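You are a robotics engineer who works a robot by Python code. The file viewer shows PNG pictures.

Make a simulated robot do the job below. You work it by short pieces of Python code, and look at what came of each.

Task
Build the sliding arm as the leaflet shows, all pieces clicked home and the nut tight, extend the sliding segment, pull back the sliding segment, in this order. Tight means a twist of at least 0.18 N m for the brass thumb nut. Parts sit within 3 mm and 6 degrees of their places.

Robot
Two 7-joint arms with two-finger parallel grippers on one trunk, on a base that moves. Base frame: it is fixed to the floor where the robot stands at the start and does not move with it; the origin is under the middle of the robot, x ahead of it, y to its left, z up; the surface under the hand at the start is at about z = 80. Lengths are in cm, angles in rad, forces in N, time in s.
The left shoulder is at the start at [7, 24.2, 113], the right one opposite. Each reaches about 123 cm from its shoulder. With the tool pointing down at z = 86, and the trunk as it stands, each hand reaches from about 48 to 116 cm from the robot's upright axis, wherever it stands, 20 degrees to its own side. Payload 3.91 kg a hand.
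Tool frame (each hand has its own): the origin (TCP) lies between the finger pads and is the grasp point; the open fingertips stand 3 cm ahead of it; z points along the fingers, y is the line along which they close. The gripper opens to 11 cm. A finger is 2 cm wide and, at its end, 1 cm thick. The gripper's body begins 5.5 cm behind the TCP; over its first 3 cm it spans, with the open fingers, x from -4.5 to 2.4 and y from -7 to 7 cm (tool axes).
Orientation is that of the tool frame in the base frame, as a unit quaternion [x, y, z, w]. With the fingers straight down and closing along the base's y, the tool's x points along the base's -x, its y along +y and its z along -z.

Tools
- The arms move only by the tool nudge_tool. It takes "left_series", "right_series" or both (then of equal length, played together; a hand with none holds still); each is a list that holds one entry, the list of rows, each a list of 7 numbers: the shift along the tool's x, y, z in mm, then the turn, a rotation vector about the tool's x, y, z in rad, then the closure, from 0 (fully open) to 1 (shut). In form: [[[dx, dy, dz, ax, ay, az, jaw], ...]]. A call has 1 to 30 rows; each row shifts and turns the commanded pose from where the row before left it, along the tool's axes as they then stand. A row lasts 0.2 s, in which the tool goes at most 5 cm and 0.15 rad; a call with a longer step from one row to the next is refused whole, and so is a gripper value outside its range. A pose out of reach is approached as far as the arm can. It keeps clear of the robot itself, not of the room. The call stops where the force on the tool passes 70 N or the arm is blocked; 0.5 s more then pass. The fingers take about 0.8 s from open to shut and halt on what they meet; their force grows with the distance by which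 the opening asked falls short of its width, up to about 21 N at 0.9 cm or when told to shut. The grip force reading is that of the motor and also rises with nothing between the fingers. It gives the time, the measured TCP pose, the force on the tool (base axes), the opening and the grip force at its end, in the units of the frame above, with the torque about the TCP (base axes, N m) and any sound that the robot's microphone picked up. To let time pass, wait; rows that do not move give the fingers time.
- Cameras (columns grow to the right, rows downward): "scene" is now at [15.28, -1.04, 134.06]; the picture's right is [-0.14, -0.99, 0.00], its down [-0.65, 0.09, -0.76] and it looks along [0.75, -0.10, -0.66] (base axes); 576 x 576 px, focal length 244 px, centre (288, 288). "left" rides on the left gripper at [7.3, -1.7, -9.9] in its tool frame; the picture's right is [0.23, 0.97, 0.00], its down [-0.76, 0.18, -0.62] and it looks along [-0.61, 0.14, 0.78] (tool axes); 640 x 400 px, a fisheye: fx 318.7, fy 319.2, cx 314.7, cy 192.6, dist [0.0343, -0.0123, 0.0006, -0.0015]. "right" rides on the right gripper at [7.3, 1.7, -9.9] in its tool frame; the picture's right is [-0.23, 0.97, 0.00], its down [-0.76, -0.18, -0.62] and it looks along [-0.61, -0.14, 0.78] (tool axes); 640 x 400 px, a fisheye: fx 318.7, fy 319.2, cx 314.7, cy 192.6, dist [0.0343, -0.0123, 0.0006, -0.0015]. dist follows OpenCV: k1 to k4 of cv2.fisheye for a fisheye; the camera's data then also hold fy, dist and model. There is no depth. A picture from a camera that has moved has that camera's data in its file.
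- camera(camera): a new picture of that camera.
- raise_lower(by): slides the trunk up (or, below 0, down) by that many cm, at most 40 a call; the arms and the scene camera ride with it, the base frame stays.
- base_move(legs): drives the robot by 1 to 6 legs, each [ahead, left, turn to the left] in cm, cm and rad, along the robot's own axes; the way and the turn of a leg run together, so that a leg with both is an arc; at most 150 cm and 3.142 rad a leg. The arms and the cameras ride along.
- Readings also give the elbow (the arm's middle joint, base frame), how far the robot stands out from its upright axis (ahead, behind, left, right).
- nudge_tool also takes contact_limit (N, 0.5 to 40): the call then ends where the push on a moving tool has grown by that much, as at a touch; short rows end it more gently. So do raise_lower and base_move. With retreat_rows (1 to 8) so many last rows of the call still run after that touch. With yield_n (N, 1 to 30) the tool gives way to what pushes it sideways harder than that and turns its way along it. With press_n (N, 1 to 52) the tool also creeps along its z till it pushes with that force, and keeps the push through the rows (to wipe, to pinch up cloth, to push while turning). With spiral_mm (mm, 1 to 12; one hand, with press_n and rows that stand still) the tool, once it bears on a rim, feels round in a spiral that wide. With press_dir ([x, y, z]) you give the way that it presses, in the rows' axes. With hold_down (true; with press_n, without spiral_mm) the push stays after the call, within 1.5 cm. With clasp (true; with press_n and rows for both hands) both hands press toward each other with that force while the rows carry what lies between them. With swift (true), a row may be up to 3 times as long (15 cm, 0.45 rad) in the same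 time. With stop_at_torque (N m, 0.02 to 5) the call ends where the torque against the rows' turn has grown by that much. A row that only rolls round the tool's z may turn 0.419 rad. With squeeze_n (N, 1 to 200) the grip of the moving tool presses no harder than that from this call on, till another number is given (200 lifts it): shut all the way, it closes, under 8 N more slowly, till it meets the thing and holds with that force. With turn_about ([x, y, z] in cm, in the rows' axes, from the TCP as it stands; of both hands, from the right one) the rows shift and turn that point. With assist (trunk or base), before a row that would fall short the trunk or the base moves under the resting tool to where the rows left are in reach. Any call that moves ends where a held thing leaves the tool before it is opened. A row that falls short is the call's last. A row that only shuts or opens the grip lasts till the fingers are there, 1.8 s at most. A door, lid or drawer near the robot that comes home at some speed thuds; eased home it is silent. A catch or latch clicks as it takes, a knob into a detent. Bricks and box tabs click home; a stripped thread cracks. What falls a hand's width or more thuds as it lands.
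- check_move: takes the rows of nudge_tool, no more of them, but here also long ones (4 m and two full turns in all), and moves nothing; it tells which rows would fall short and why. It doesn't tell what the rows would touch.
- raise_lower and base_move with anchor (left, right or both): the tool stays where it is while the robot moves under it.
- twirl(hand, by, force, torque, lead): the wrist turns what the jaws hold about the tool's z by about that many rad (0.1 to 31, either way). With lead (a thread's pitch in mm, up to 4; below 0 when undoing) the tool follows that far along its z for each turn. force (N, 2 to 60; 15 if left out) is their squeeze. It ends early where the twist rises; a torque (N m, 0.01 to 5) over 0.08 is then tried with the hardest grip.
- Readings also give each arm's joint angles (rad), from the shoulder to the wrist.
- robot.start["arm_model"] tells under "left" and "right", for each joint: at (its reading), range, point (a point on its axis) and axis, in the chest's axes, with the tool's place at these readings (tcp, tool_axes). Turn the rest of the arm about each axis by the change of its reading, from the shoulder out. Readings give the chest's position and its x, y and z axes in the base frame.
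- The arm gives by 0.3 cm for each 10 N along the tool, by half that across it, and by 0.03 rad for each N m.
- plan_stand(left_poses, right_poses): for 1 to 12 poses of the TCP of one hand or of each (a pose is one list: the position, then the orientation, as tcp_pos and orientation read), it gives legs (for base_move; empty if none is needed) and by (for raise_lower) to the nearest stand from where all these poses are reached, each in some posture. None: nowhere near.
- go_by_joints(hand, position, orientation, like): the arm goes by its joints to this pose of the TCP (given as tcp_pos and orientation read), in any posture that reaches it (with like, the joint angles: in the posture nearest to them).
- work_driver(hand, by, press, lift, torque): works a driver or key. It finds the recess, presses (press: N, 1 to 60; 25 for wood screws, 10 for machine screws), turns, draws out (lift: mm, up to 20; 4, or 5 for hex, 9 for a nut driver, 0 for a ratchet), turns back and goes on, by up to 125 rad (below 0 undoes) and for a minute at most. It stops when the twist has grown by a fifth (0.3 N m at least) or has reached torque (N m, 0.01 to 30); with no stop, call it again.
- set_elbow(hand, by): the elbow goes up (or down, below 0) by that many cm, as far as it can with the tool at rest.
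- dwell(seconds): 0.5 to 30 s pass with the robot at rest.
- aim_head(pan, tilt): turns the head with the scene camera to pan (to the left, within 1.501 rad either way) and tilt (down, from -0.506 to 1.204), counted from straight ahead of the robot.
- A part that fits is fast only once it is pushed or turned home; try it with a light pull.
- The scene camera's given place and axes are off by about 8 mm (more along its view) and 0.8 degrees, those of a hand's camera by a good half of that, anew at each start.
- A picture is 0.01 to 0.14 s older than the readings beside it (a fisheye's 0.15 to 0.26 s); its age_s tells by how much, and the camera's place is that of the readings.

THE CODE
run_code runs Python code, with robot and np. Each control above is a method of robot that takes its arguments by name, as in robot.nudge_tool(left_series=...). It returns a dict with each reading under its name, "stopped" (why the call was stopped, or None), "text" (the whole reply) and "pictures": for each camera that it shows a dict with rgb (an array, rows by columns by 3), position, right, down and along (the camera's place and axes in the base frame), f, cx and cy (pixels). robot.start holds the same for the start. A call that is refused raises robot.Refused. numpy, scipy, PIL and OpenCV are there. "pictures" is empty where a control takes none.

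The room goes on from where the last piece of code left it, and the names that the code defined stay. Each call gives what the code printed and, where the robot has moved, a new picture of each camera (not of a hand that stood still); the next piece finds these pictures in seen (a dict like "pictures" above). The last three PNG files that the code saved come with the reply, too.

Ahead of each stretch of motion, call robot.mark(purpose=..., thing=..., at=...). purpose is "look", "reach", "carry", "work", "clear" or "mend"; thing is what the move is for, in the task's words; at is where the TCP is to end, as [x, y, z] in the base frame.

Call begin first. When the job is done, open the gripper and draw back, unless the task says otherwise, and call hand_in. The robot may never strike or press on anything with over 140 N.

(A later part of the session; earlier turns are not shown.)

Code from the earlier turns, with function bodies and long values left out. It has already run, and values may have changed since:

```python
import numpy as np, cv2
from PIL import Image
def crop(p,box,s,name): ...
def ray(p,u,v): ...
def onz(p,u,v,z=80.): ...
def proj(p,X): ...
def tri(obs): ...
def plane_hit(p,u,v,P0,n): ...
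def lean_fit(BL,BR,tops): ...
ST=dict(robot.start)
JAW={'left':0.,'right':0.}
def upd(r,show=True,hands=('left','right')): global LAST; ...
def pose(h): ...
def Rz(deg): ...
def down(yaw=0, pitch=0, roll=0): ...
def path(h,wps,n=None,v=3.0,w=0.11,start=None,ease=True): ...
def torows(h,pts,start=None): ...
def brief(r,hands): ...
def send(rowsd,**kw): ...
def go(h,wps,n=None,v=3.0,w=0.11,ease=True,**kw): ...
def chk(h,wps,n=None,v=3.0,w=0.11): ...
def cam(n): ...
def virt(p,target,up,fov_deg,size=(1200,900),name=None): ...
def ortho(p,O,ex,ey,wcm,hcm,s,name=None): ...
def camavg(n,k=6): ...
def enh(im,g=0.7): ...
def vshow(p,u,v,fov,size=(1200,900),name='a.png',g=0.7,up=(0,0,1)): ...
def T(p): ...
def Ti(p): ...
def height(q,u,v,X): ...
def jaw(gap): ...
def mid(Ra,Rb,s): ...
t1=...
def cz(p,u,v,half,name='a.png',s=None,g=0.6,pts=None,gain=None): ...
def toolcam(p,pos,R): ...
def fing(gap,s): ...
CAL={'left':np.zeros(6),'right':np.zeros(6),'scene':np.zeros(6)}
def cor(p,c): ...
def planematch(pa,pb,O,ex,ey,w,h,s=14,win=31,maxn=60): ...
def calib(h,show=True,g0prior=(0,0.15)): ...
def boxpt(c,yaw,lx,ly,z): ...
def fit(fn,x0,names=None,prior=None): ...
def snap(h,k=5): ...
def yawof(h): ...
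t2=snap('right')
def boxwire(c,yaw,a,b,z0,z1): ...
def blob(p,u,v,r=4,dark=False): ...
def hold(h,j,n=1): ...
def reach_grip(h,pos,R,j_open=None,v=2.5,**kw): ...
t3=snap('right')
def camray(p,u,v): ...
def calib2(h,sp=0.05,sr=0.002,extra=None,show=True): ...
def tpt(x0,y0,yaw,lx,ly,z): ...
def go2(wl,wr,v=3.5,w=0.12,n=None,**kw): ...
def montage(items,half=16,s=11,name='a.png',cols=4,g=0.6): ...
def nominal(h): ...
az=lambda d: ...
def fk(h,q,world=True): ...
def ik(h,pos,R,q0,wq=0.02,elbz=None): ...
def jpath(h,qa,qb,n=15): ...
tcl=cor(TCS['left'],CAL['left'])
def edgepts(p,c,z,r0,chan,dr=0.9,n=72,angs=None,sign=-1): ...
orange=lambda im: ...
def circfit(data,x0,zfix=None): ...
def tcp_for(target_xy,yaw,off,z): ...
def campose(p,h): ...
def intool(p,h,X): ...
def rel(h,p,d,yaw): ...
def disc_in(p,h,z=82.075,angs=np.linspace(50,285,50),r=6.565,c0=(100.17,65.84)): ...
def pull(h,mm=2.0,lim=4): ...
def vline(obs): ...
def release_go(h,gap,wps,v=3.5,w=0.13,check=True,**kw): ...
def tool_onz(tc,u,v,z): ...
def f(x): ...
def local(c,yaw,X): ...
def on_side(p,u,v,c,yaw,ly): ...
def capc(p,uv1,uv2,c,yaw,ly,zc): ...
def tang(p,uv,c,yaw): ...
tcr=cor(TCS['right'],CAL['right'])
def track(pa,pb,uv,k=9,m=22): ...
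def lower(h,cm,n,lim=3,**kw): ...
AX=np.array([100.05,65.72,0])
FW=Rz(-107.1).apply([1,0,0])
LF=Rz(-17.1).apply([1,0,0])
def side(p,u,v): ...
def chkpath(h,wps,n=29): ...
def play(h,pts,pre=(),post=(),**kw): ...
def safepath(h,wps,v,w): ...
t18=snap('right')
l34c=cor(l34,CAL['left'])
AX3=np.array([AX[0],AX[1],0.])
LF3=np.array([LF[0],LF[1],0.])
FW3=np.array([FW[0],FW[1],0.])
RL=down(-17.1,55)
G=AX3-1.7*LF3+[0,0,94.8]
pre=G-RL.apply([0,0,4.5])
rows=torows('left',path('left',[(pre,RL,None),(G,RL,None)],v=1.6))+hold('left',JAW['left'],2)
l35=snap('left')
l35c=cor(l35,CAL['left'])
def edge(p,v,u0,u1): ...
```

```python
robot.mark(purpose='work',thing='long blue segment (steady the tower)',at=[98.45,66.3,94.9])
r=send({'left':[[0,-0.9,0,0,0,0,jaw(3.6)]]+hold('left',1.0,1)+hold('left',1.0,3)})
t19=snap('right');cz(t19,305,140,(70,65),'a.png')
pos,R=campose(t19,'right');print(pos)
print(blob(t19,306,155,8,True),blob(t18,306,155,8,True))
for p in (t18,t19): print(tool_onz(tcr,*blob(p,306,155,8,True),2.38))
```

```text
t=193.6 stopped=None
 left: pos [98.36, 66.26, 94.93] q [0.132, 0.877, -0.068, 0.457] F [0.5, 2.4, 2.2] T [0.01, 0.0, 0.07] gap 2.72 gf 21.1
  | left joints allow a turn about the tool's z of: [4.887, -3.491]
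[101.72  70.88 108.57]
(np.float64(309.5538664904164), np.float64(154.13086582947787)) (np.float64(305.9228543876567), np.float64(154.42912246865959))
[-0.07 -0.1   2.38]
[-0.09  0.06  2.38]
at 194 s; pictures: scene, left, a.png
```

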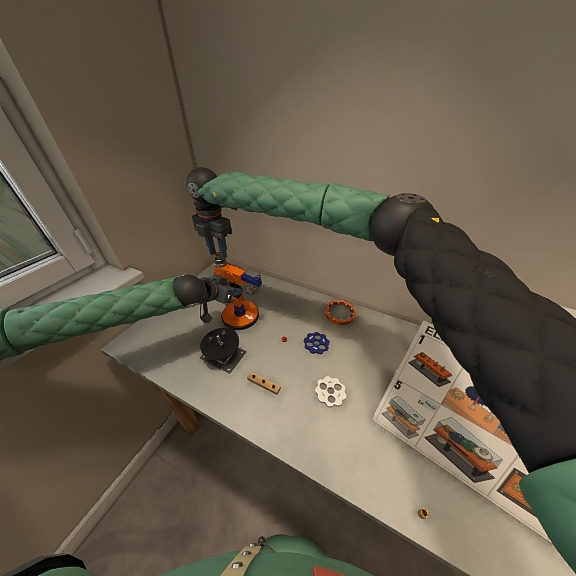

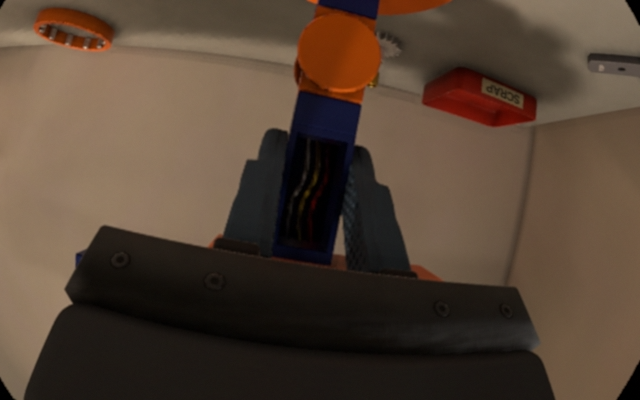

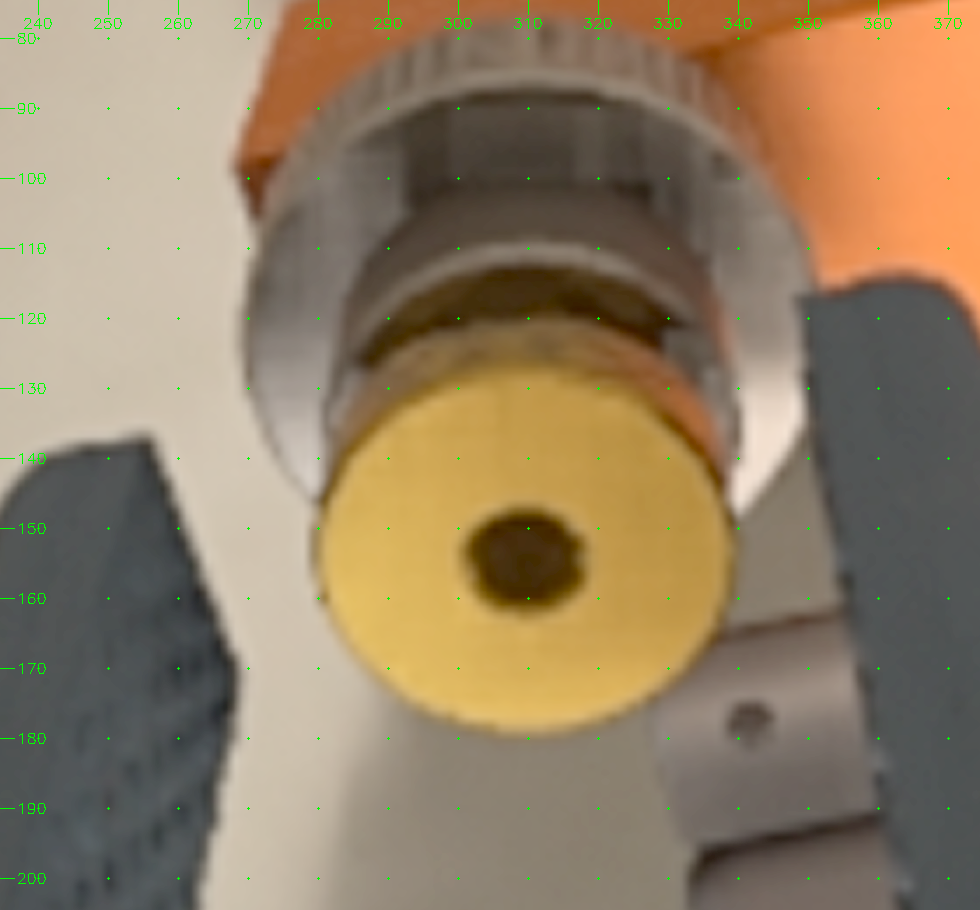

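```python
robot.mark(purpose='work',thing='brass thumb nut',at=[101.7,70.85,108.1])
r=robot.twirl(hand='right',by=31,force=12,lead=1.2,torque=0.26)
upd(r,False);brief(r,['left','right']);print(ST['right_joint angles'],yawof('right'))
t20=snap('right');cz(t20,305,140,(70,65),'a.png')
print(campose(t20,'right')[0])
```

```text
t=261.3 stopped=None
 left: pos [98.36, 66.23, 94.93] q [0.131, 0.877, -0.067, 0.458] F [1.9, 3.8, 1.6] T [0.02, -0.07, 0.08] gap 2.72 gf 21.1
 right: pos [101.61, 70.8, 108.2] q [0.83, -0.558, -0.002, 0.007] F [-1.0, 0.0, 0.0] T [-0.02, 0.04, 0.02] gap 3.97 gf 0.1
  | fingers rolled: 19.722
  | strokes: 7
[1.614, -0.061, -1.625, 1.187, -1.508, 1.539, 2.58] (np.float64(112.18), array([-0.64, -0.54]))
[101.63  70.89 108.17]
at 261 s; pictures: scene, right, a.png
```

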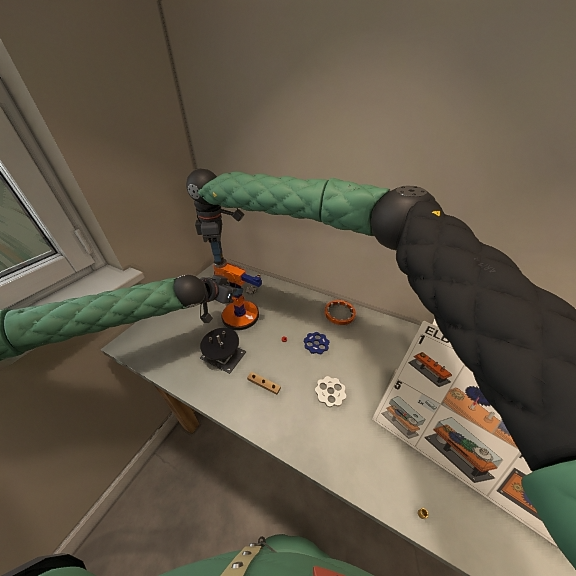

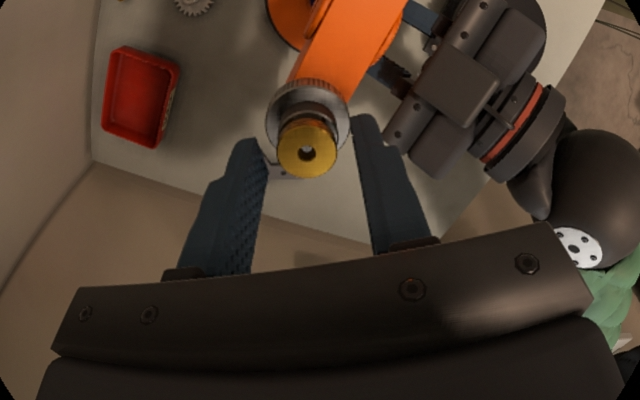

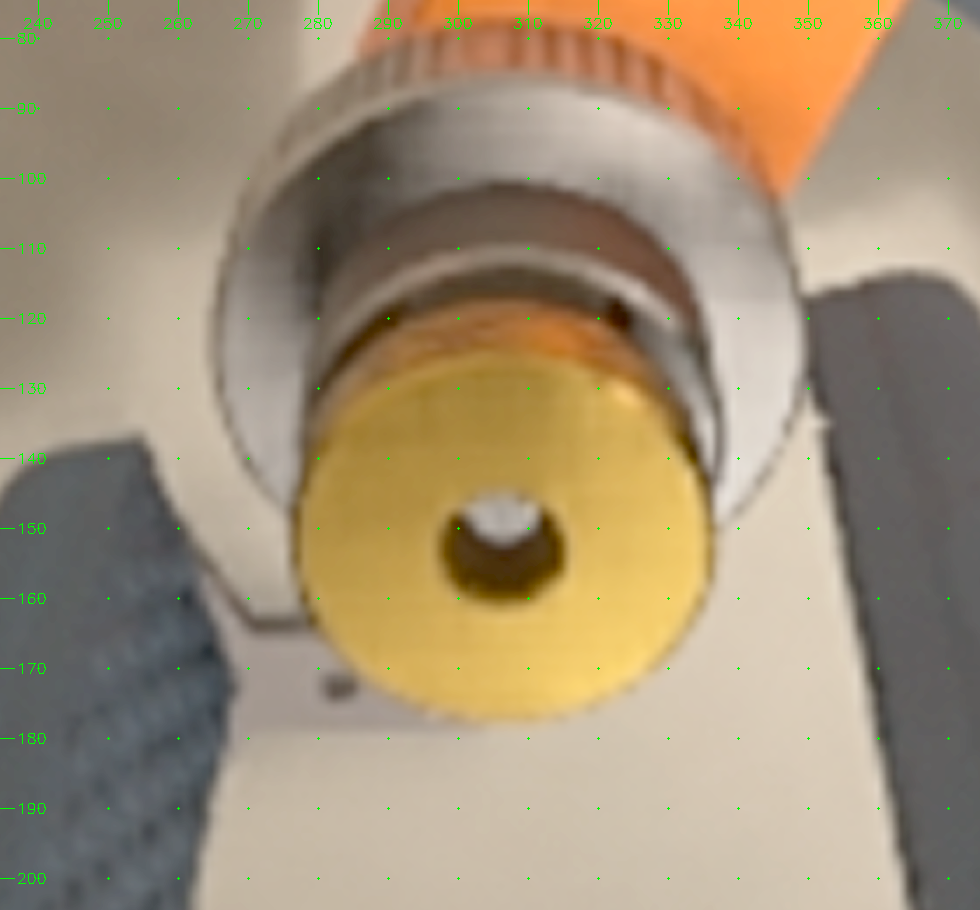

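```python
print(r['text']);print({k:v for k,v in r.items() if k not in('text','pictures') and not k.startswith(('left_','right_'))})
```

```text
clock: 261.3
left_tcp_pos: [98.36, 66.23, 94.93]
left_orientation: [0.131, 0.877, -0.067, 0.458]
left_ft_force: [1.9, 3.8, 1.6]
left_mean force: [1.02, 3.34, 1.42]
left_ft_torque: [0.02, -0.07, 0.08]
left_finger_gap: 2.72
left_gripper_force: 21.1
left_joint angles: [0.984, 1.086, -1.302, 2.075, 0.513, -0.707, 0.878]
left_elbow: [46.24, 103.68, 112.41]
right_tcp_pos: [101.61, 70.8, 108.2]
right_orientation: [0.83, -0.558, -0.002, 0.007]
right_ft_force: [-1.0, 0.0, 0.0]
right_mean force: [0.01, 0.12, -0.18]
right_ft_torque: [-0.02, 0.04, 0.02]
right_finger_gap: 3.97
right_gripper_force: 0.1
right_joint angles: [1.614, -0.061, -1.625, 1.187, -1.508, 1.539, 2.58]
right_elbow: [88.26, 22.13, 129.6]
trunk travel left (down, up): [-72.1, 21.9]
robot x, y, heading: [25.35, 29.66, 0.147]
stands out: [87.3, 27.0, 79.9, 30.9]
chest position: [27.03, 30.48, 127.53]
chest axes: [[0.9887, 0.1497, -0.01], [-0.1497, 0.9887, -0.005], [0.0092, 0.0065, 0.9999]]
head pan, tilt: [0.098, 0.702]
fingers rolled: 19.722
strokes: 7
{'stopped': None, 'clock': 261.3, 'trunk travel left (down, up)': [-72.1, 21.9], 'robot x, y, heading': [25.35, 29.66, 0.147], 'stands out': [87.3, 27.0, 79.9, 30.9], 'chest position': [27.03, 30.48, 127.53], 'chest axes': [[0.9887, 0.1497, -0.01], [-0.1497, 0.9887, -0.005], [0.0092, 0.0065, 0.9999]], 'head pan, tilt': [0.098, 0.702], 'fingers rolled': 19.722, 'strokes': 7}
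at 261 s; pictures: none, as the robot has not moved
```

```python
r=robot.twirl(hand='right',by=12,force=12,lead=1.4,torque=0.26)
upd(r,False);brief(r,['left','right']);print(ST['right_joint angles'],yawof('right'))
t21=snap('right');cz(t21,305,140,(70,65),'a.png')
print(campose(t21,'right')[0])
```

```text
t=320.7 stopped=None
 left: pos [98.34, 66.21, 94.92] q [0.131, 0.877, -0.068, 0.457] F [-0.1, 3.8, 1.2] T [0.03, -0.07, 0.06] gap 2.72 gf 20.9
 right: pos [101.71, 70.73, 108.1] q [0.829, -0.559, -0.001, 0.006] F [0.3, 0.2, 0.8] T [0.01, -0.02, 0.01] gap 3.98 gf 0.0
  | fingers rolled: 9.425
  | strokes: 8
[1.625, -0.059, -1.642, 1.194, -1.494, 1.525, 2.587] (np.float64(112.02), array([-0.48, -0.51]))
[101.53  70.77 108.04]
at 321 s; pictures: scene, a.png
```

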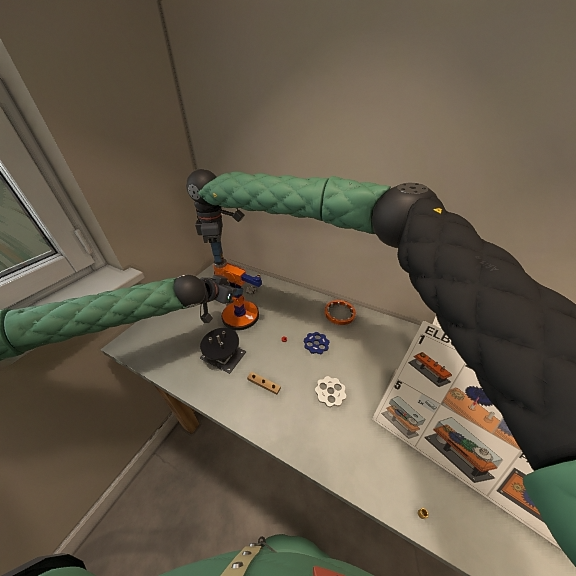

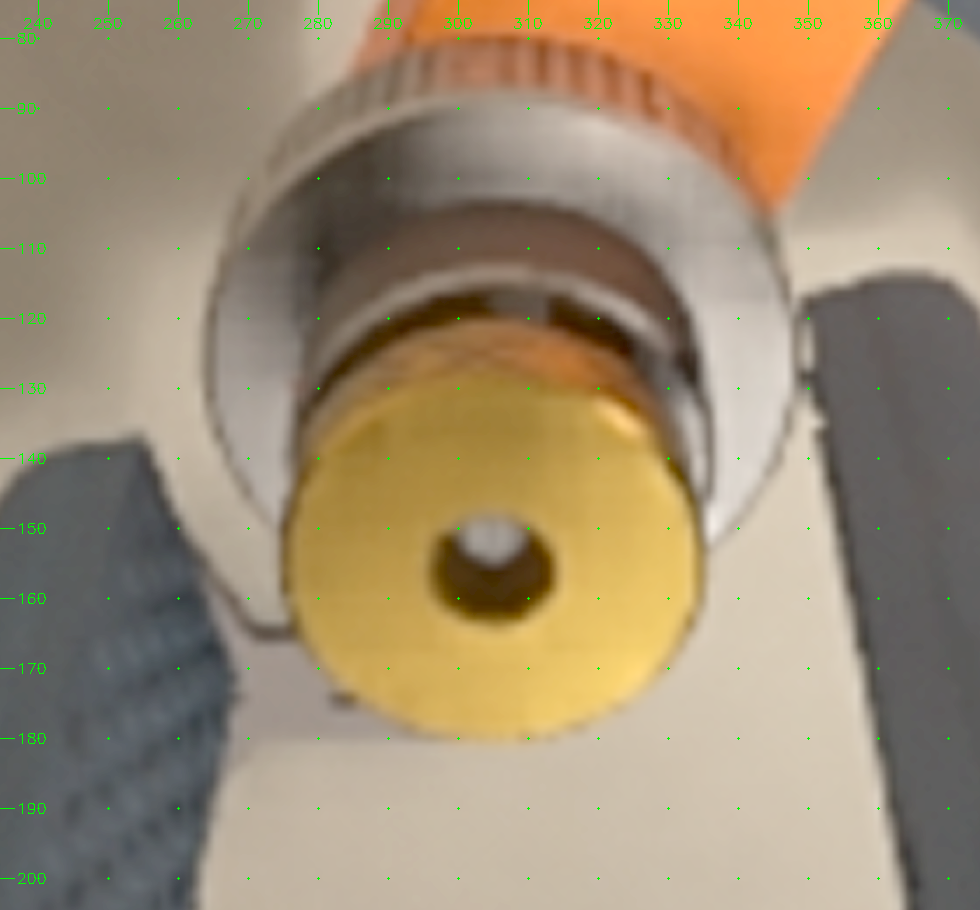

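```python
print(r['text'][-700:])
for p in (t18,t20,t21):
    pos,R=campose(p,'right');print(pos)
montage([(t20,306,135),(t21,305,138)],half=50,s=7,cols=2,name='a.png')
print(robot.start['text'][:3000])
```

```text
_elbow: [46.24, 103.68, 112.41]
right_tcp_pos: [101.71, 70.73, 108.1]
right_orientation: [0.829, -0.559, -0.001, 0.006]
right_ft_force: [0.3, 0.2, 0.8]
right_mean force: [-0.15, 0.14, -0.11]
right_ft_torque: [0.01, -0.02, 0.01]
right_finger_gap: 3.98
right_gripper_force: 0.0
right_joint angles: [1.625, -0.059, -1.642, 1.194, -1.494, 1.525, 2.587]
right_elbow: [88.5, 21.5, 130.36]
trunk travel left (down, up): [-72.1, 21.9]
robot x, y, heading: [25.35, 29.66, 0.147]
stands out: [87.1, 27.0, 79.9, 30.8]
chest position: [27.03, 30.47, 127.53]
chest axes: [[0.9887, 0.1497, -0.01], [-0.1497, 0.9887, -0.005], [0.0091, 0.0064, 0.9999]]
head pan, tilt: [0.098, 0.702]
fingers rolled: 9.425
strokes: 8
[101.72  70.86 108.58]
[101.63  70.89 108.17]
[101.53  70.77 108.04]
clock: 0.0
left_tcp_pos: [67.21, 48.85, 112.91]
left_orientation: [-0.001, 1.0, 0.0, 0.0]
left_ft_force: [-0.7, 0.2, -0.4]
left_ft_torque: [0.0, -0.02, 0.04]
left_finger_gap: 11.02
left_gripper_force: 0.1
left_joint angles: [-0.344, 2.171, 0.349, 1.89, 2.091, -1.347, 0.473]
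left_elbow: [20.75, 68.13, 141.63]
right_tcp_pos: [62.74, -13.05, 111.22]
right_orientation: [0.001, 1.0, -0.001, -0.001]
right_ft_force: [0.0, -0.3, 0.4]
right_ft_torque: [0.02, -0.02, -0.03]
right_finger_gap: 11.02
right_gripper_force: 0.0
right_joint angles: [1.6, 0.761, -1.234, 2.093, -1.375, 1.866, -1.777]
right_elbow: [48.7, -59.09, 115.64]
trunk travel left (down, up): [-57.5, 36.5]
robot x, y, heading: [-0.1, 0.05, 0.004]
stands out: [73.2, 27.0, 78.3, 67.7]
chest position: [0.98, 0.17, 112.9]
chest axes: [[1.0, 0.0, -0.0082], [0.0, 1.0, -0.0016], [0.0082, 0.0016, 1.0]]
head pan, tilt: [-0.136, 0.707]
at 321 s; pictures: a.png
```

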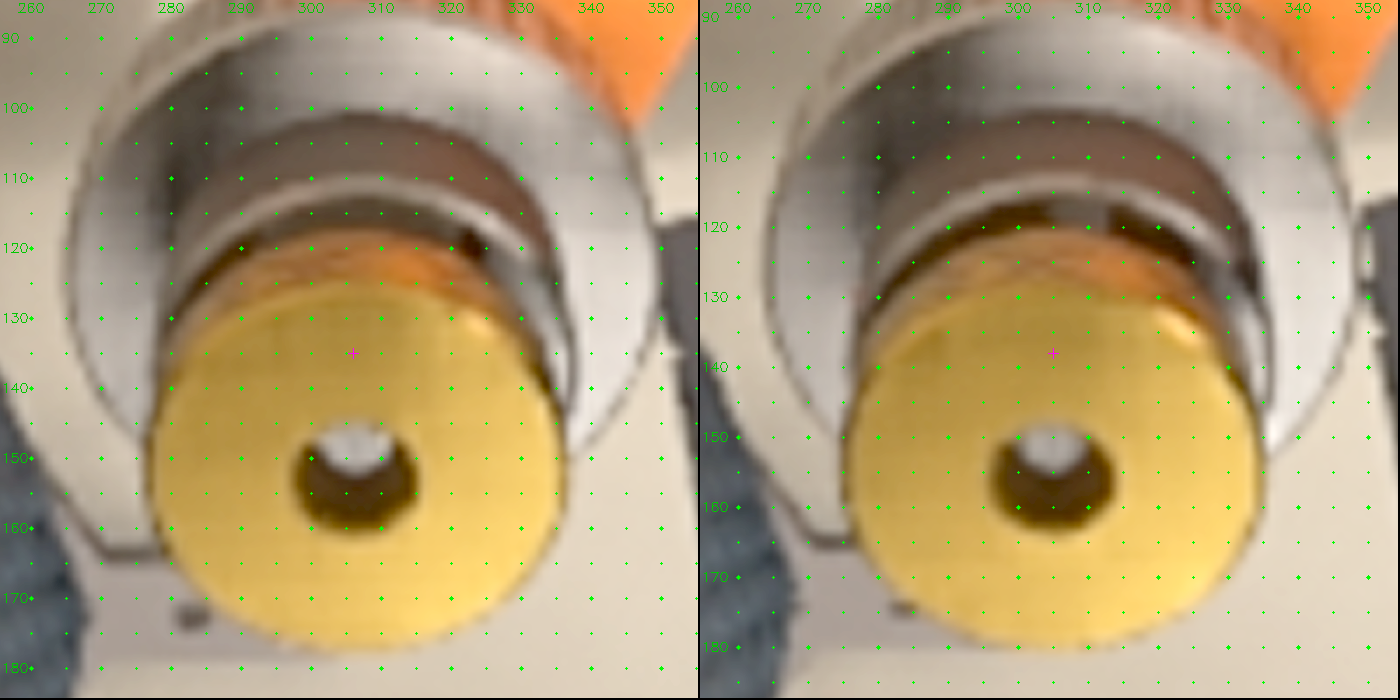

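```python
robot.mark(purpose='work',thing='brass thumb nut',at=[101.65,70.8,107.9])
j=jaw(3.98)
print(tool_onz(tcr,305,155.5,2.45))
rows=[[0,0,0.6,0,0,-0.3,j],[0,0,0.7,0,0,-0.4,j],[0,0,0.7,0,0,-0.3,j]]+hold('right',1.0,1)+hold('right',1.0,3)
r=send({'right':rows},squeeze_n=200);brief(r,['left']);print(r.get('right_mean force'))
r=send({'right':[[0,0,0,0,0,0.03,1.0]]*10},stop_at_torque=0.24);brief(r,['left'])
print(ST['right_joint angles'])
```

```text
[-0.16 -0.16  2.45]
t=322.8 stopped=None
 right: pos [101.78, 70.76, 107.82] q [0.996, -0.092, -0.003, 0.003] F [0.8, -0.1, 0.5] T [-0.02, 0.0, 0.03] gap 2.46 gf 20.9
  | right joints allow a turn about the tool's z of: [1.396, -4.538]
t=322.8 stopped=None
 left: pos [98.44, 66.03, 94.86] q [0.131, 0.877, -0.067, 0.458] F [0.8, 2.8, 1.8] T [0.03, -0.08, 0.05] gap 2.72 gf 20.9
  | right joints allow a turn about the tool's z of: [1.396, -4.538]
[0.57, 0.42, 0.36]
t=325.5 stopped=None
 right: pos [101.75, 70.81, 107.78] q [0.971, -0.239, 0.001, 0.005] F [-1.2, -1.8, 2.4] T [-0.04, 0.05, 0.11] gap 2.46 gf 21.0
  | right joints allow a turn about the tool's z of: [1.047, -4.712]
t=325.5 stopped=None
 left: pos [98.45, 66.05, 94.86] q [0.131, 0.877, -0.07, 0.458] F [1.8, 3.3, 2.2] T [-0.11, -0.03, 0.01] gap 2.72 gf 20.6
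  | right joints allow a turn about the tool's z of: [1.047, -4.712]
[1.618, -0.061, -1.635, 1.194, -1.513, 1.529, 1.885]
at 326 s; pictures: scene, right
```

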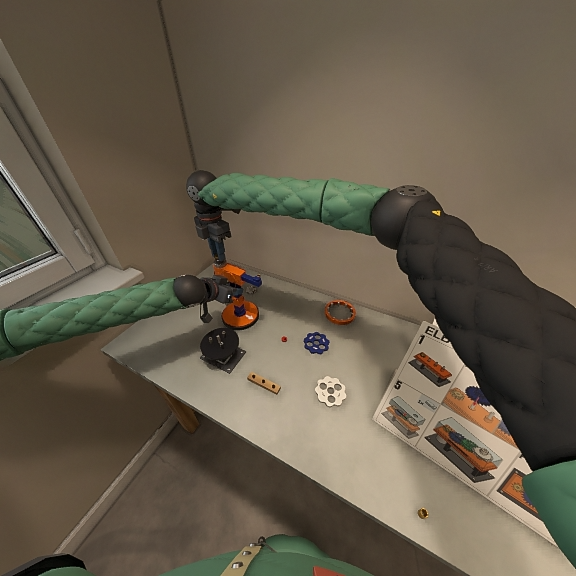

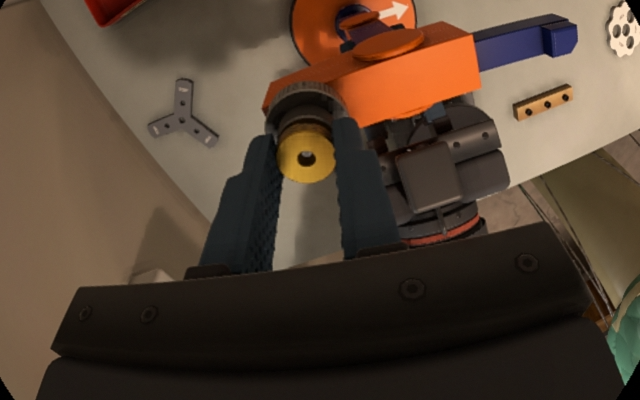

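```python
t22=snap('right',9);cz(t22,305,145,(45,42),'a.png',g=0.8)
rs=[robot.camera(camera='right') for _ in range(12)]
print([k for k in rs[0] if k not in ('pictures','text')])
try:
    print(np.mean([x['right_ft_torque'] for x in rs],0),np.std([x['right_ft_torque'] for x in rs],0),np.mean([x['left_ft_torque'] for x in rs],0),np.mean([x['right_ft_force'] for x in rs],0))
except Exception as e: print(e,rs[0]['text'])
```

```text
['stopped', 'taken']
'right_ft_torque' taken
at 326 s; pictures: a.png
```

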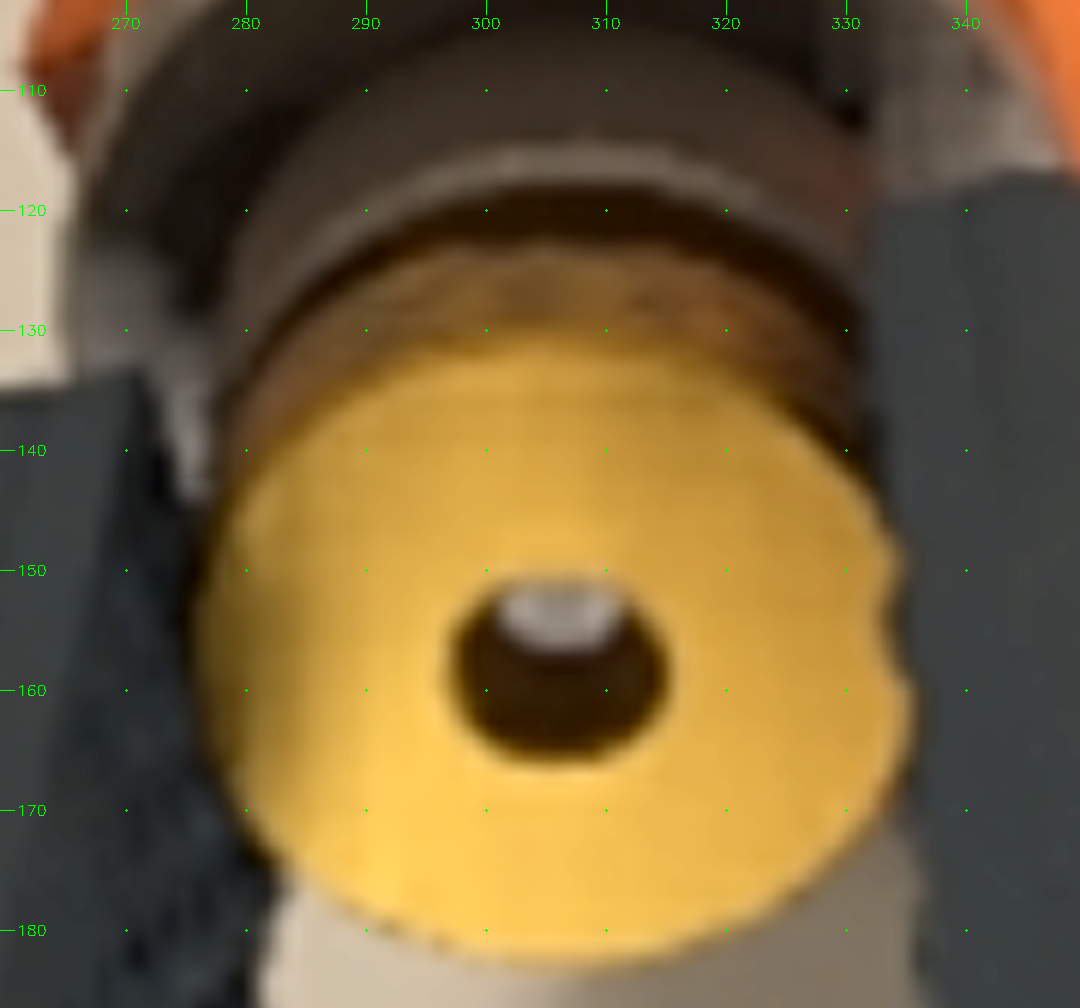

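```python
rs=[robot.dwell(seconds=0.5) for _ in range(4)]
for x in rs: print(x['right_ft_torque'],x.get('right_mean force'),x['left_ft_torque'],x.get('left_mean force'),x['right_joint angles'][-1])
upd(rs[-1],False)
print([k for k in rs[-1] if 'torque' in k or 'mean' in k])
```

```text
[-0.02, 0.02, 0.06] [-0.74, -1.08, 2.13] [-0.06, -0.03, 0.01] [2.34, 4.16, 1.96] 1.885
[-0.07, -0.01, 0.06] [-0.61, -0.91, 2.42] [-0.04, -0.02, 0.03] [1.71, 4.02, 2.2] 1.885
[-0.04, 0.04, 0.02] [-0.68, -0.77, 2.49] [-0.04, -0.01, 0.02] [1.8, 3.95, 2.03] 1.887
[-0.08, 0.05, 0.04] [-0.98, -0.99, 2.22] [-0.04, -0.03, 0.06] [2.04, 4.05, 2.14] 1.887
['left_mean force', 'left_ft_torque', 'right_mean force', 'right_ft_torque']
at 328 s; pictures: scene
```

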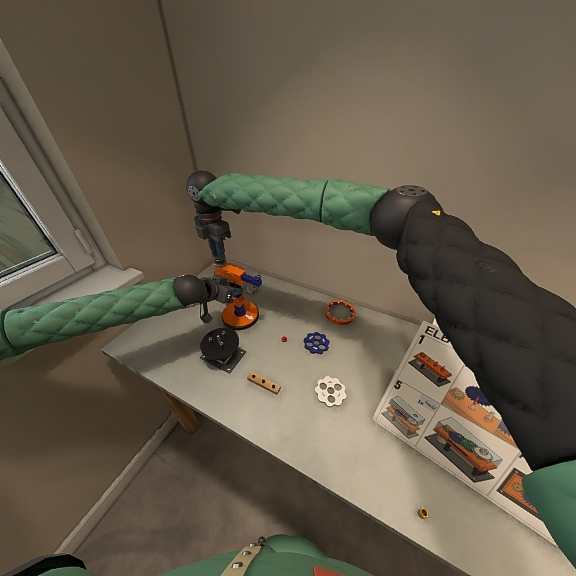

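```python
r=send({'right':[[0,0,0,0,0,0.06,1.0]]*10},stop_at_torque=0.17);brief(r,['left'])
print(ST['right_joint angles'])
t23=snap('right',9);montage([(t22,305,145),(t23,305,145)],half=45,s=8,cols=2,name='a.png',g=0.7)
```

```text
t=328.9 stopped=stopped in row 3 (right hand): the torque grew by the amount asked; the commanded pose is now the measured one
 right: pos [101.77, 70.76, 107.8] q [0.949, -0.314, -0.002, 0.005] F [0.6, 0.4, 0.1] T [0.05, -0.02, -0.03] gap 2.48 gf 21.1
  | right joints allow a turn about the tool's z of: [1.047, -4.887]
  | stopped in row 3 (right hand): the torque grew by the amount asked; the commanded pose is now the measured one
t=328.9 stopped=stopped in row 3 (right hand): the torque grew by the amount asked; the commanded pose is now the measured one
 left: pos [98.46, 66.04, 94.87] q [0.13, 0.877, -0.068, 0.457] F [-2.0, 0.6, 0.1] T [0.0, -0.03, 0.05] gap 2.72 gf 20.7
  | right joints allow a turn about the tool's z of: [1.047, -4.887]
  | stopped in row 3 (right hand): the torque grew by the amount asked; the commanded pose is now the measured one
[1.618, -0.059, -1.635, 1.194, -1.506, 1.527, 2.037]
at 329 s; pictures: scene, right, a.png
```

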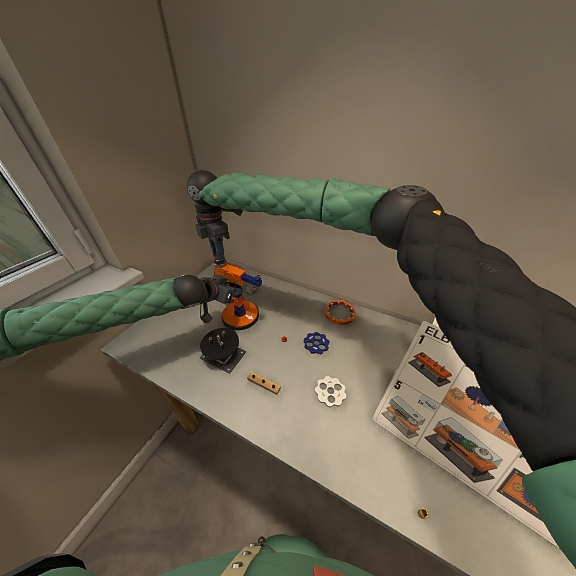

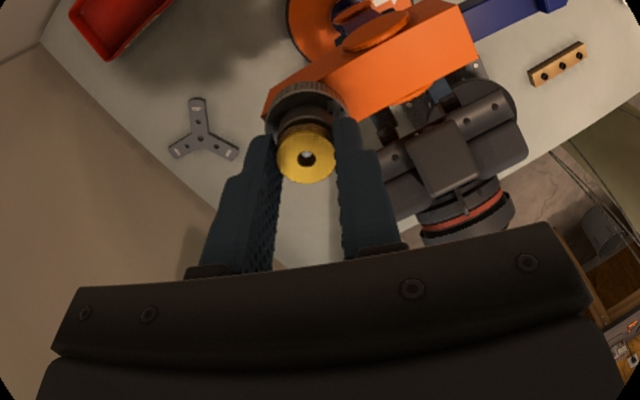

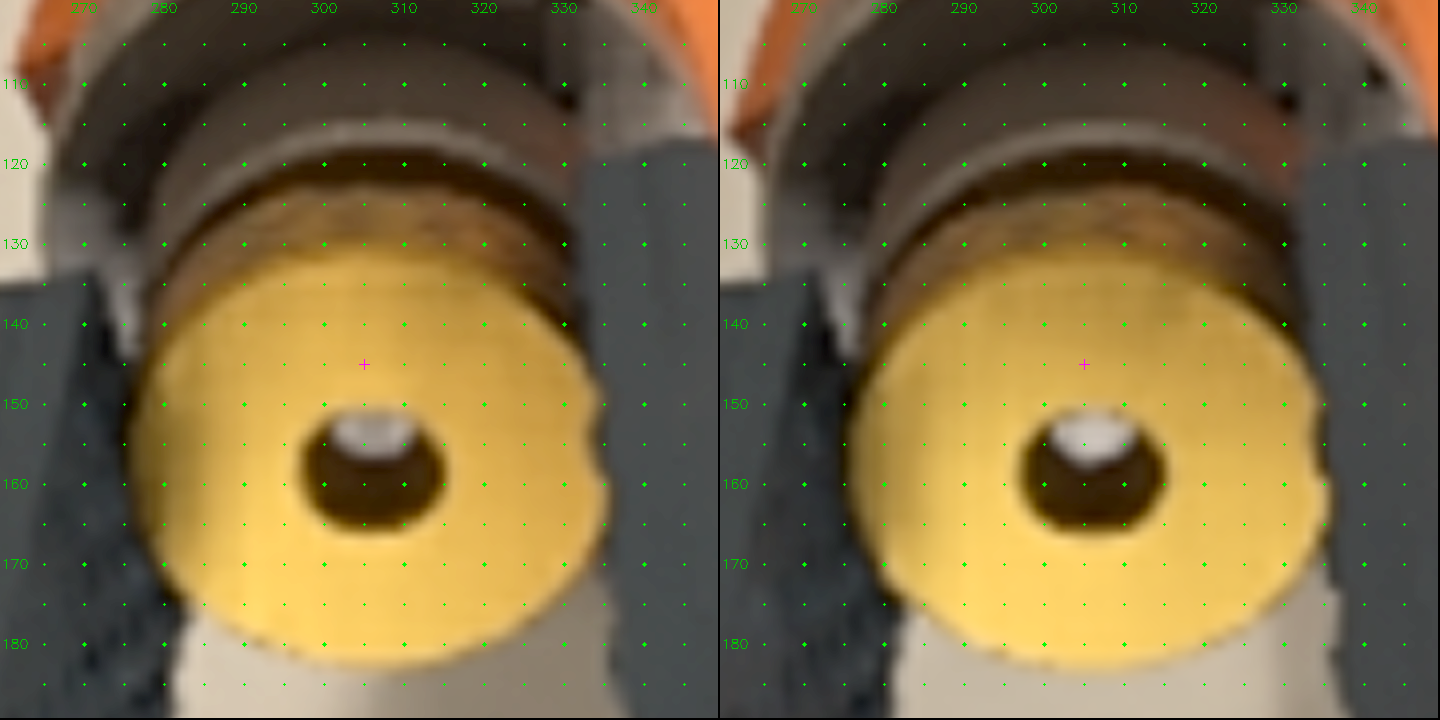

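```python
r=send({'right':[[0,0,0,0,0,0.12,1.0]]*6},stop_at_torque=0.24);brief(r,['left'])
print(ST['right_joint angles'])
t24=snap('right',9);montage([(t23,305,145),(t24,305,145)],half=45,s=8,cols=2,name='a.png',g=0.7)
```

```text
t=331.8 stopped=None
 right: pos [101.79, 70.81, 107.8] q [0.782, -0.624, 0.001, 0.005] F [1.5, -0.6, 0.2] T [-0.02, -0.05, 0.08] gap 2.47 gf 20.8
  | right joints allow a turn about the tool's z of: [0.175, -5.585]
t=331.8 stopped=None
 left: pos [98.46, 66.08, 94.87] q [0.13, 0.877, -0.07, 0.457] F [-1.5, 0.2, -0.4] T [-0.02, -0.03, 0.03] gap 2.72 gf 20.5
  | right joints allow a turn about the tool's z of: [0.175, -5.585]
[1.627, -0.061, -1.648, 1.192, -1.494, 1.518, 2.745]
at 332 s; pictures: scene, right, a.png
```

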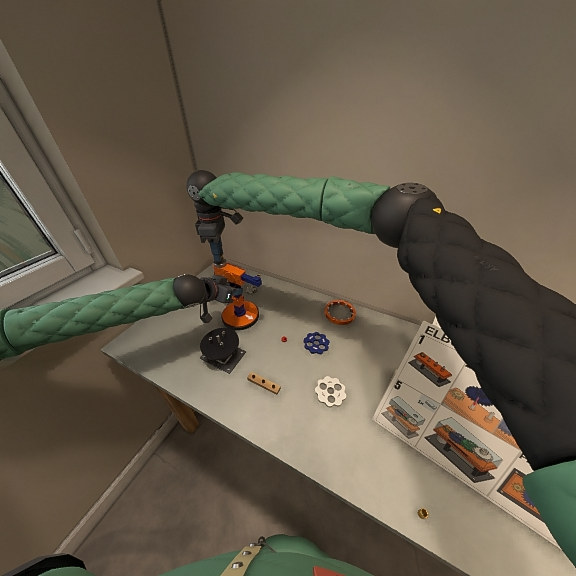

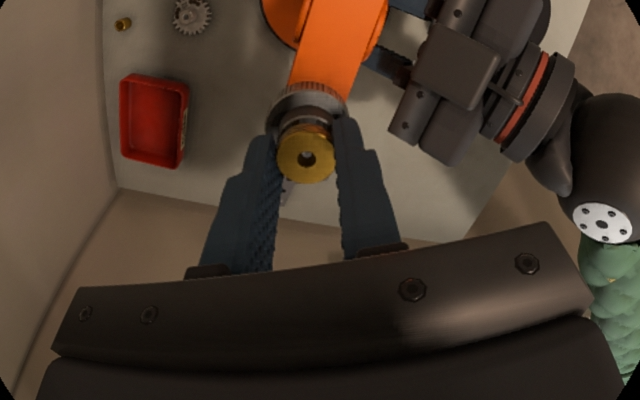

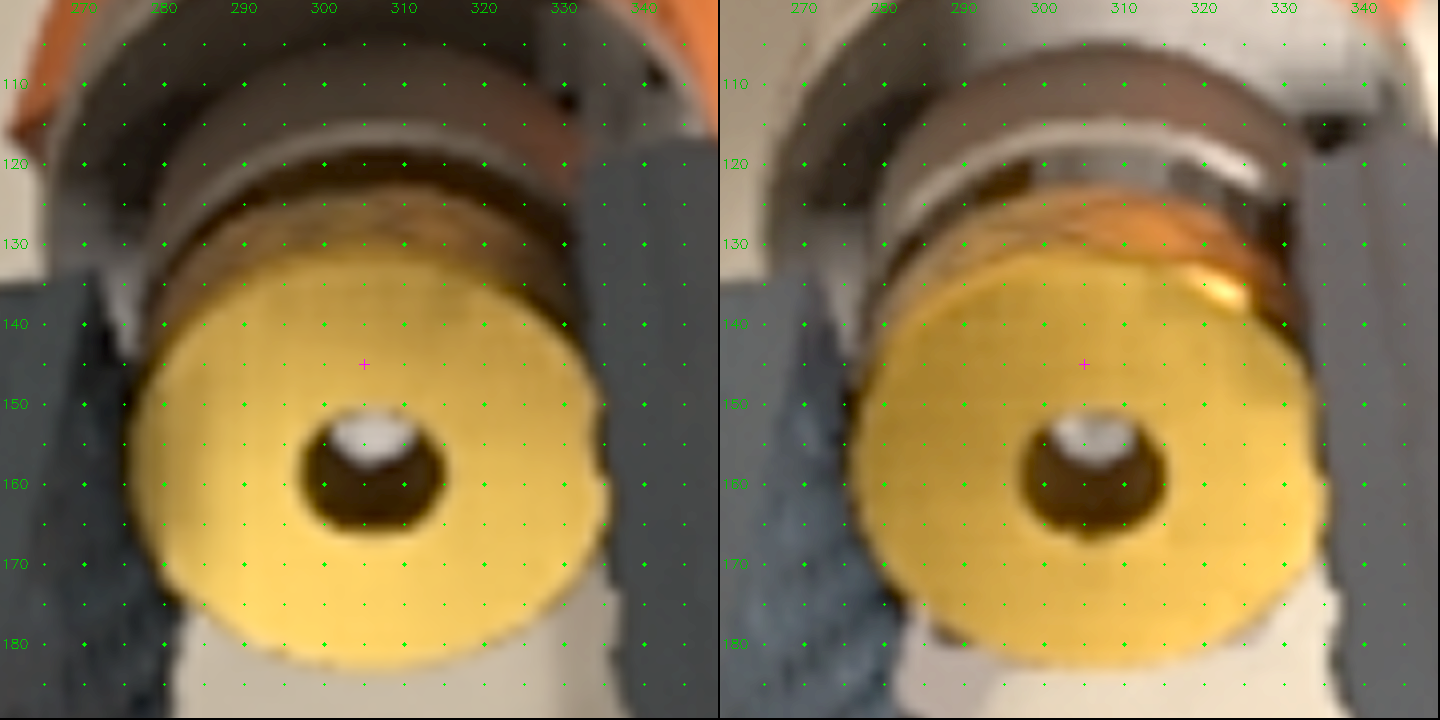

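```python
j=jaw(3.4)
rows=hold('right',j,1)+[[0,0,0,0,0,-0.3,j],[0,0,0,0,0,-0.4,j],[0,0,0,0,0,-0.4,j],[0,0,0,0,0,-0.3,j]]+hold('right',1.0,1)+hold('right',1.0,3)
r=send({'right':rows});print(r.get('right_mean force'))
r=send({'right':[[0,0,0,0,0,0.07,1.0]]*6},stop_at_torque=0.21);brief(r,['left'])
print(ST['right_joint angles'])
```

```text
t=334.9 stopped=None
 right: pos [101.7, 70.8, 107.76] q [1.0, 0.026, -0.003, 0.003] F [-1.8, -0.3, 0.3] T [0.05, 0.02, 0.02] gap 2.53 gf 20.4
  | right joints allow a turn about the tool's z of: [1.571, -4.189]
[-1.62, -0.57, -0.08]
t=337.3 stopped=None
 right: pos [101.62, 70.68, 107.87] q [0.983, -0.183, -0.003, 0.002] F [-0.4, 0.5, 1.8] T [0.02, 0.0, 0.15] gap 2.47 gf 21.1
  | right joints allow a turn about the tool's z of: [1.222, -4.712]
t=337.3 stopped=None
 left: pos [98.48, 66.06, 94.87] q [0.131, 0.877, -0.069, 0.456] F [-1.4, 0.0, 0.2] T [-0.04, -0.01, 0.0] gap 2.72 gf 20.4
  | right joints allow a turn about the tool's z of: [1.222, -4.712]
[1.614, -0.059, -1.63, 1.192, -1.51, 1.527, 1.765]
at 337 s; pictures: scene, right
```

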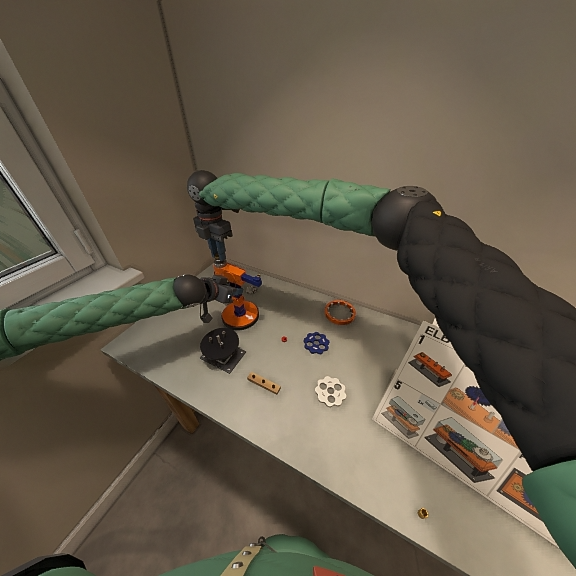

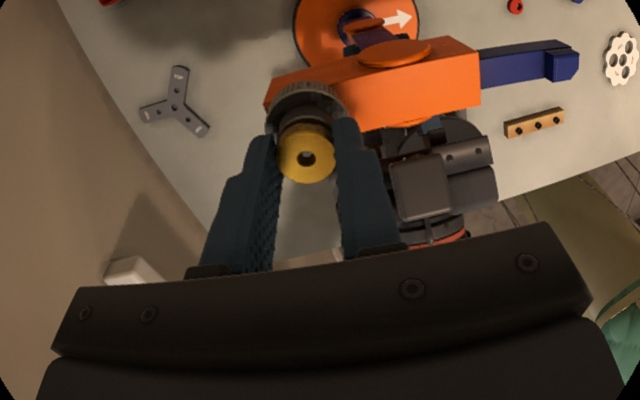

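```python
rs=[robot.dwell(seconds=0.5) for _ in range(5)]
print([x['right_ft_torque'][2] for x in rs],[x['right_finger_gap'] for x in rs]);upd(rs[-1],False)
r=send({'right':[[0,0,0,0,0,2e-5,1.0]]*12},stop_at_torque=0.02)
```

```text
[0.13, 0.1, 0.14, 0.05, 0.08] [2.47, 2.47, 2.47, 2.47, 2.47]
t=342.3 stopped=None
 right: pos [101.62, 70.69, 107.87] q [0.983, -0.183, -0.003, 0.003] F [-0.7, 0.5, 2.2] T [0.01, -0.02, 0.05] gap 2.47 gf 21.3
  | right joints allow a turn about the tool's z of: [1.222, -4.712]
at 342 s; pictures: scene
```

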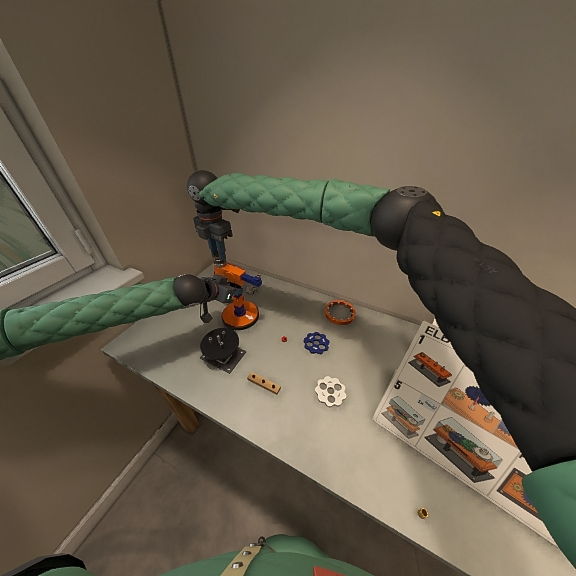

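```python
rs=[robot.dwell(seconds=0.5) for _ in range(3)]
print([x['right_ft_torque'][2] for x in rs]);upd(rs[-1],False)
r=send({'right':[[0,0,0,0,0,0.07,1.0]]*8},stop_at_torque=0.15);brief(r,['left'])
print(ST['right_joint angles'])
```

```text
[0.07, 0.09, 0.09]
t=346.2 stopped=stopped in row 6 (right hand): the torque grew by the amount asked; the commanded pose is now the measured one
 right: pos [101.68, 70.77, 107.95] q [0.939, -0.345, -0.002, 0.002] F [0.9, 1.4, 0.5] T [0.03, -0.06, -0.06] gap 2.5 gf 21.6
  | right joints allow a turn about the tool's z of: [0.873, -5.061]
  | stopped in row 6 (right hand): the torque grew by the amount asked; the commanded pose is now the measured one
t=346.2 stopped=stopped in row 6 (right hand): the torque grew by the amount asked; the commanded pose is now the measured one
 left: pos [98.46, 66.03, 94.87] q [0.131, 0.877, -0.067, 0.457] F [-2.5, -1.4, 0.6] T [0.08, -0.03, 0.08] gap 2.72 gf 21.5
  | right joints allow a turn about the tool's z of: [0.873, -5.061]
  | stopped in row 6 (right hand): the torque grew by the amount asked; the commanded pose is now the measured one
[1.618, -0.056, -1.635, 1.199, -1.506, 1.52, 2.108]
at 346 s; pictures: scene, right
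```

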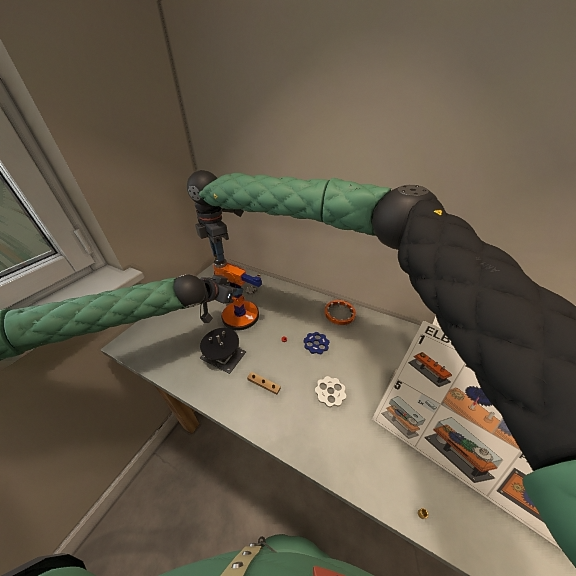

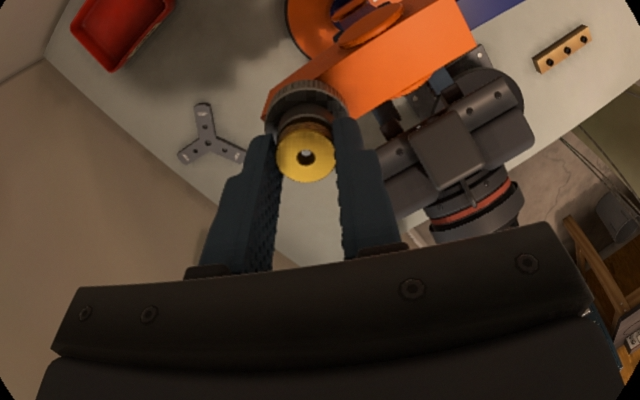

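```python
PIECE=np.array([59.8,-82.0,82.0])
c=[]
for k,p in list(globals().items()):
    if isinstance(p,dict) and 'rgb' in p and 'along' in p:
        q=PIECE-np.array(p['position'])
        if q@np.array(p['along'])<=0: continue
        u,v=proj(p,PIECE);H,W=p['rgb'].shape[:2]
        if 0<u<W and 0<v<H: c.append((round(p['f']/np.linalg.norm(q),2),k,round(u),round(v),np.round(p['position'],1)))
for x in sorted(c,key=lambda x:-x[0])[:14]: print(x)
```

```text
(np.float64(43.57), 'q', 549, 8, array([ 15.4,  -1. , 134.3]))
(np.float64(8.68), 't3c', 580, 275, array([ 49.5, -49.5,  95.6]))
(np.float64(8.57), 't3', 579, 275, array([ 49.4, -49.2,  96.1]))
(np.float64(8.14), 't2c', 553, 234, array([ 49.5, -49.5, 101.3]))
(np.float64(8.03), 't2', 553, 235, array([ 49.3, -49.2, 101.8]))
(np.float64(6.94), 't1c', 516, 211, array([ 50.2, -46.2, 109. ]))
(np.float64(6.86), 't1', 517, 212, array([ 50.1, -45.8, 109.5]))
(np.float64(3.17), 'rr', 78, 244, array([ 73. ,   5.2, 130.7]))
(np.float64(3.17), 'rrc', 76, 243, array([ 73.3,   5.2, 130.2]))
(np.float64(3.17), 'rr2', 78, 244, array([ 72.9,   5. , 130.7]))
(np.float64(3.17), 'rr2c', 76, 243, array([ 73.2,   5. , 130.2]))
(np.float64(2.3), 'sc', 526, 299, array([ 15.4,  -1. , 134.3]))
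(np.float64(2.3), 's1', 526, 299, array([ 15.4,  -1. , 134.3]))
(np.float64(2.3), 's2', 525, 299, array([ 15.3,  -1.1, 134.3]))
at 346 s; pictures: none, as the robot has not moved
```

```python
montage([(t3,579,272),(t2,553,232),(t1,517,210)],half=45,s=5,cols=3,name='a.png',g=0.55)
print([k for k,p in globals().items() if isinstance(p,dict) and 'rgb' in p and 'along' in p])
import os;print(sorted(os.listdir('.'))[:50])
```

```text
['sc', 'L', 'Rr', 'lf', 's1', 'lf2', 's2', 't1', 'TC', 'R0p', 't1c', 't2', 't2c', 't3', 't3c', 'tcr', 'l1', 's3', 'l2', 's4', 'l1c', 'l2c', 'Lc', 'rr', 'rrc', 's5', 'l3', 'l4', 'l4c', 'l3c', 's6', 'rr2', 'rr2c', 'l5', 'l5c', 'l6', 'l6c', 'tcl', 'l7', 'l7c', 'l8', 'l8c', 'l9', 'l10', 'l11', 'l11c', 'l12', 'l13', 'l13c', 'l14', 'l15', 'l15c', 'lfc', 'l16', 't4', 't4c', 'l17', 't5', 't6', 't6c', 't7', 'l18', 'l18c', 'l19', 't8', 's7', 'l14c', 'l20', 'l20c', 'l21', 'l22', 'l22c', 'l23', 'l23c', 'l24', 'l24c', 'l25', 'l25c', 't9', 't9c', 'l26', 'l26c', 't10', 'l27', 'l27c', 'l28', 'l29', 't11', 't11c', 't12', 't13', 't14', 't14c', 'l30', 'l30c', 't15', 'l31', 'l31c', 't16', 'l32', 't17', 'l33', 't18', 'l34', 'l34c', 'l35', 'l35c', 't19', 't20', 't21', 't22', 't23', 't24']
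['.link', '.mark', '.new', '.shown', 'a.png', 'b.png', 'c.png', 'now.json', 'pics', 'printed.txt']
at 346 s; pictures: a.png
```

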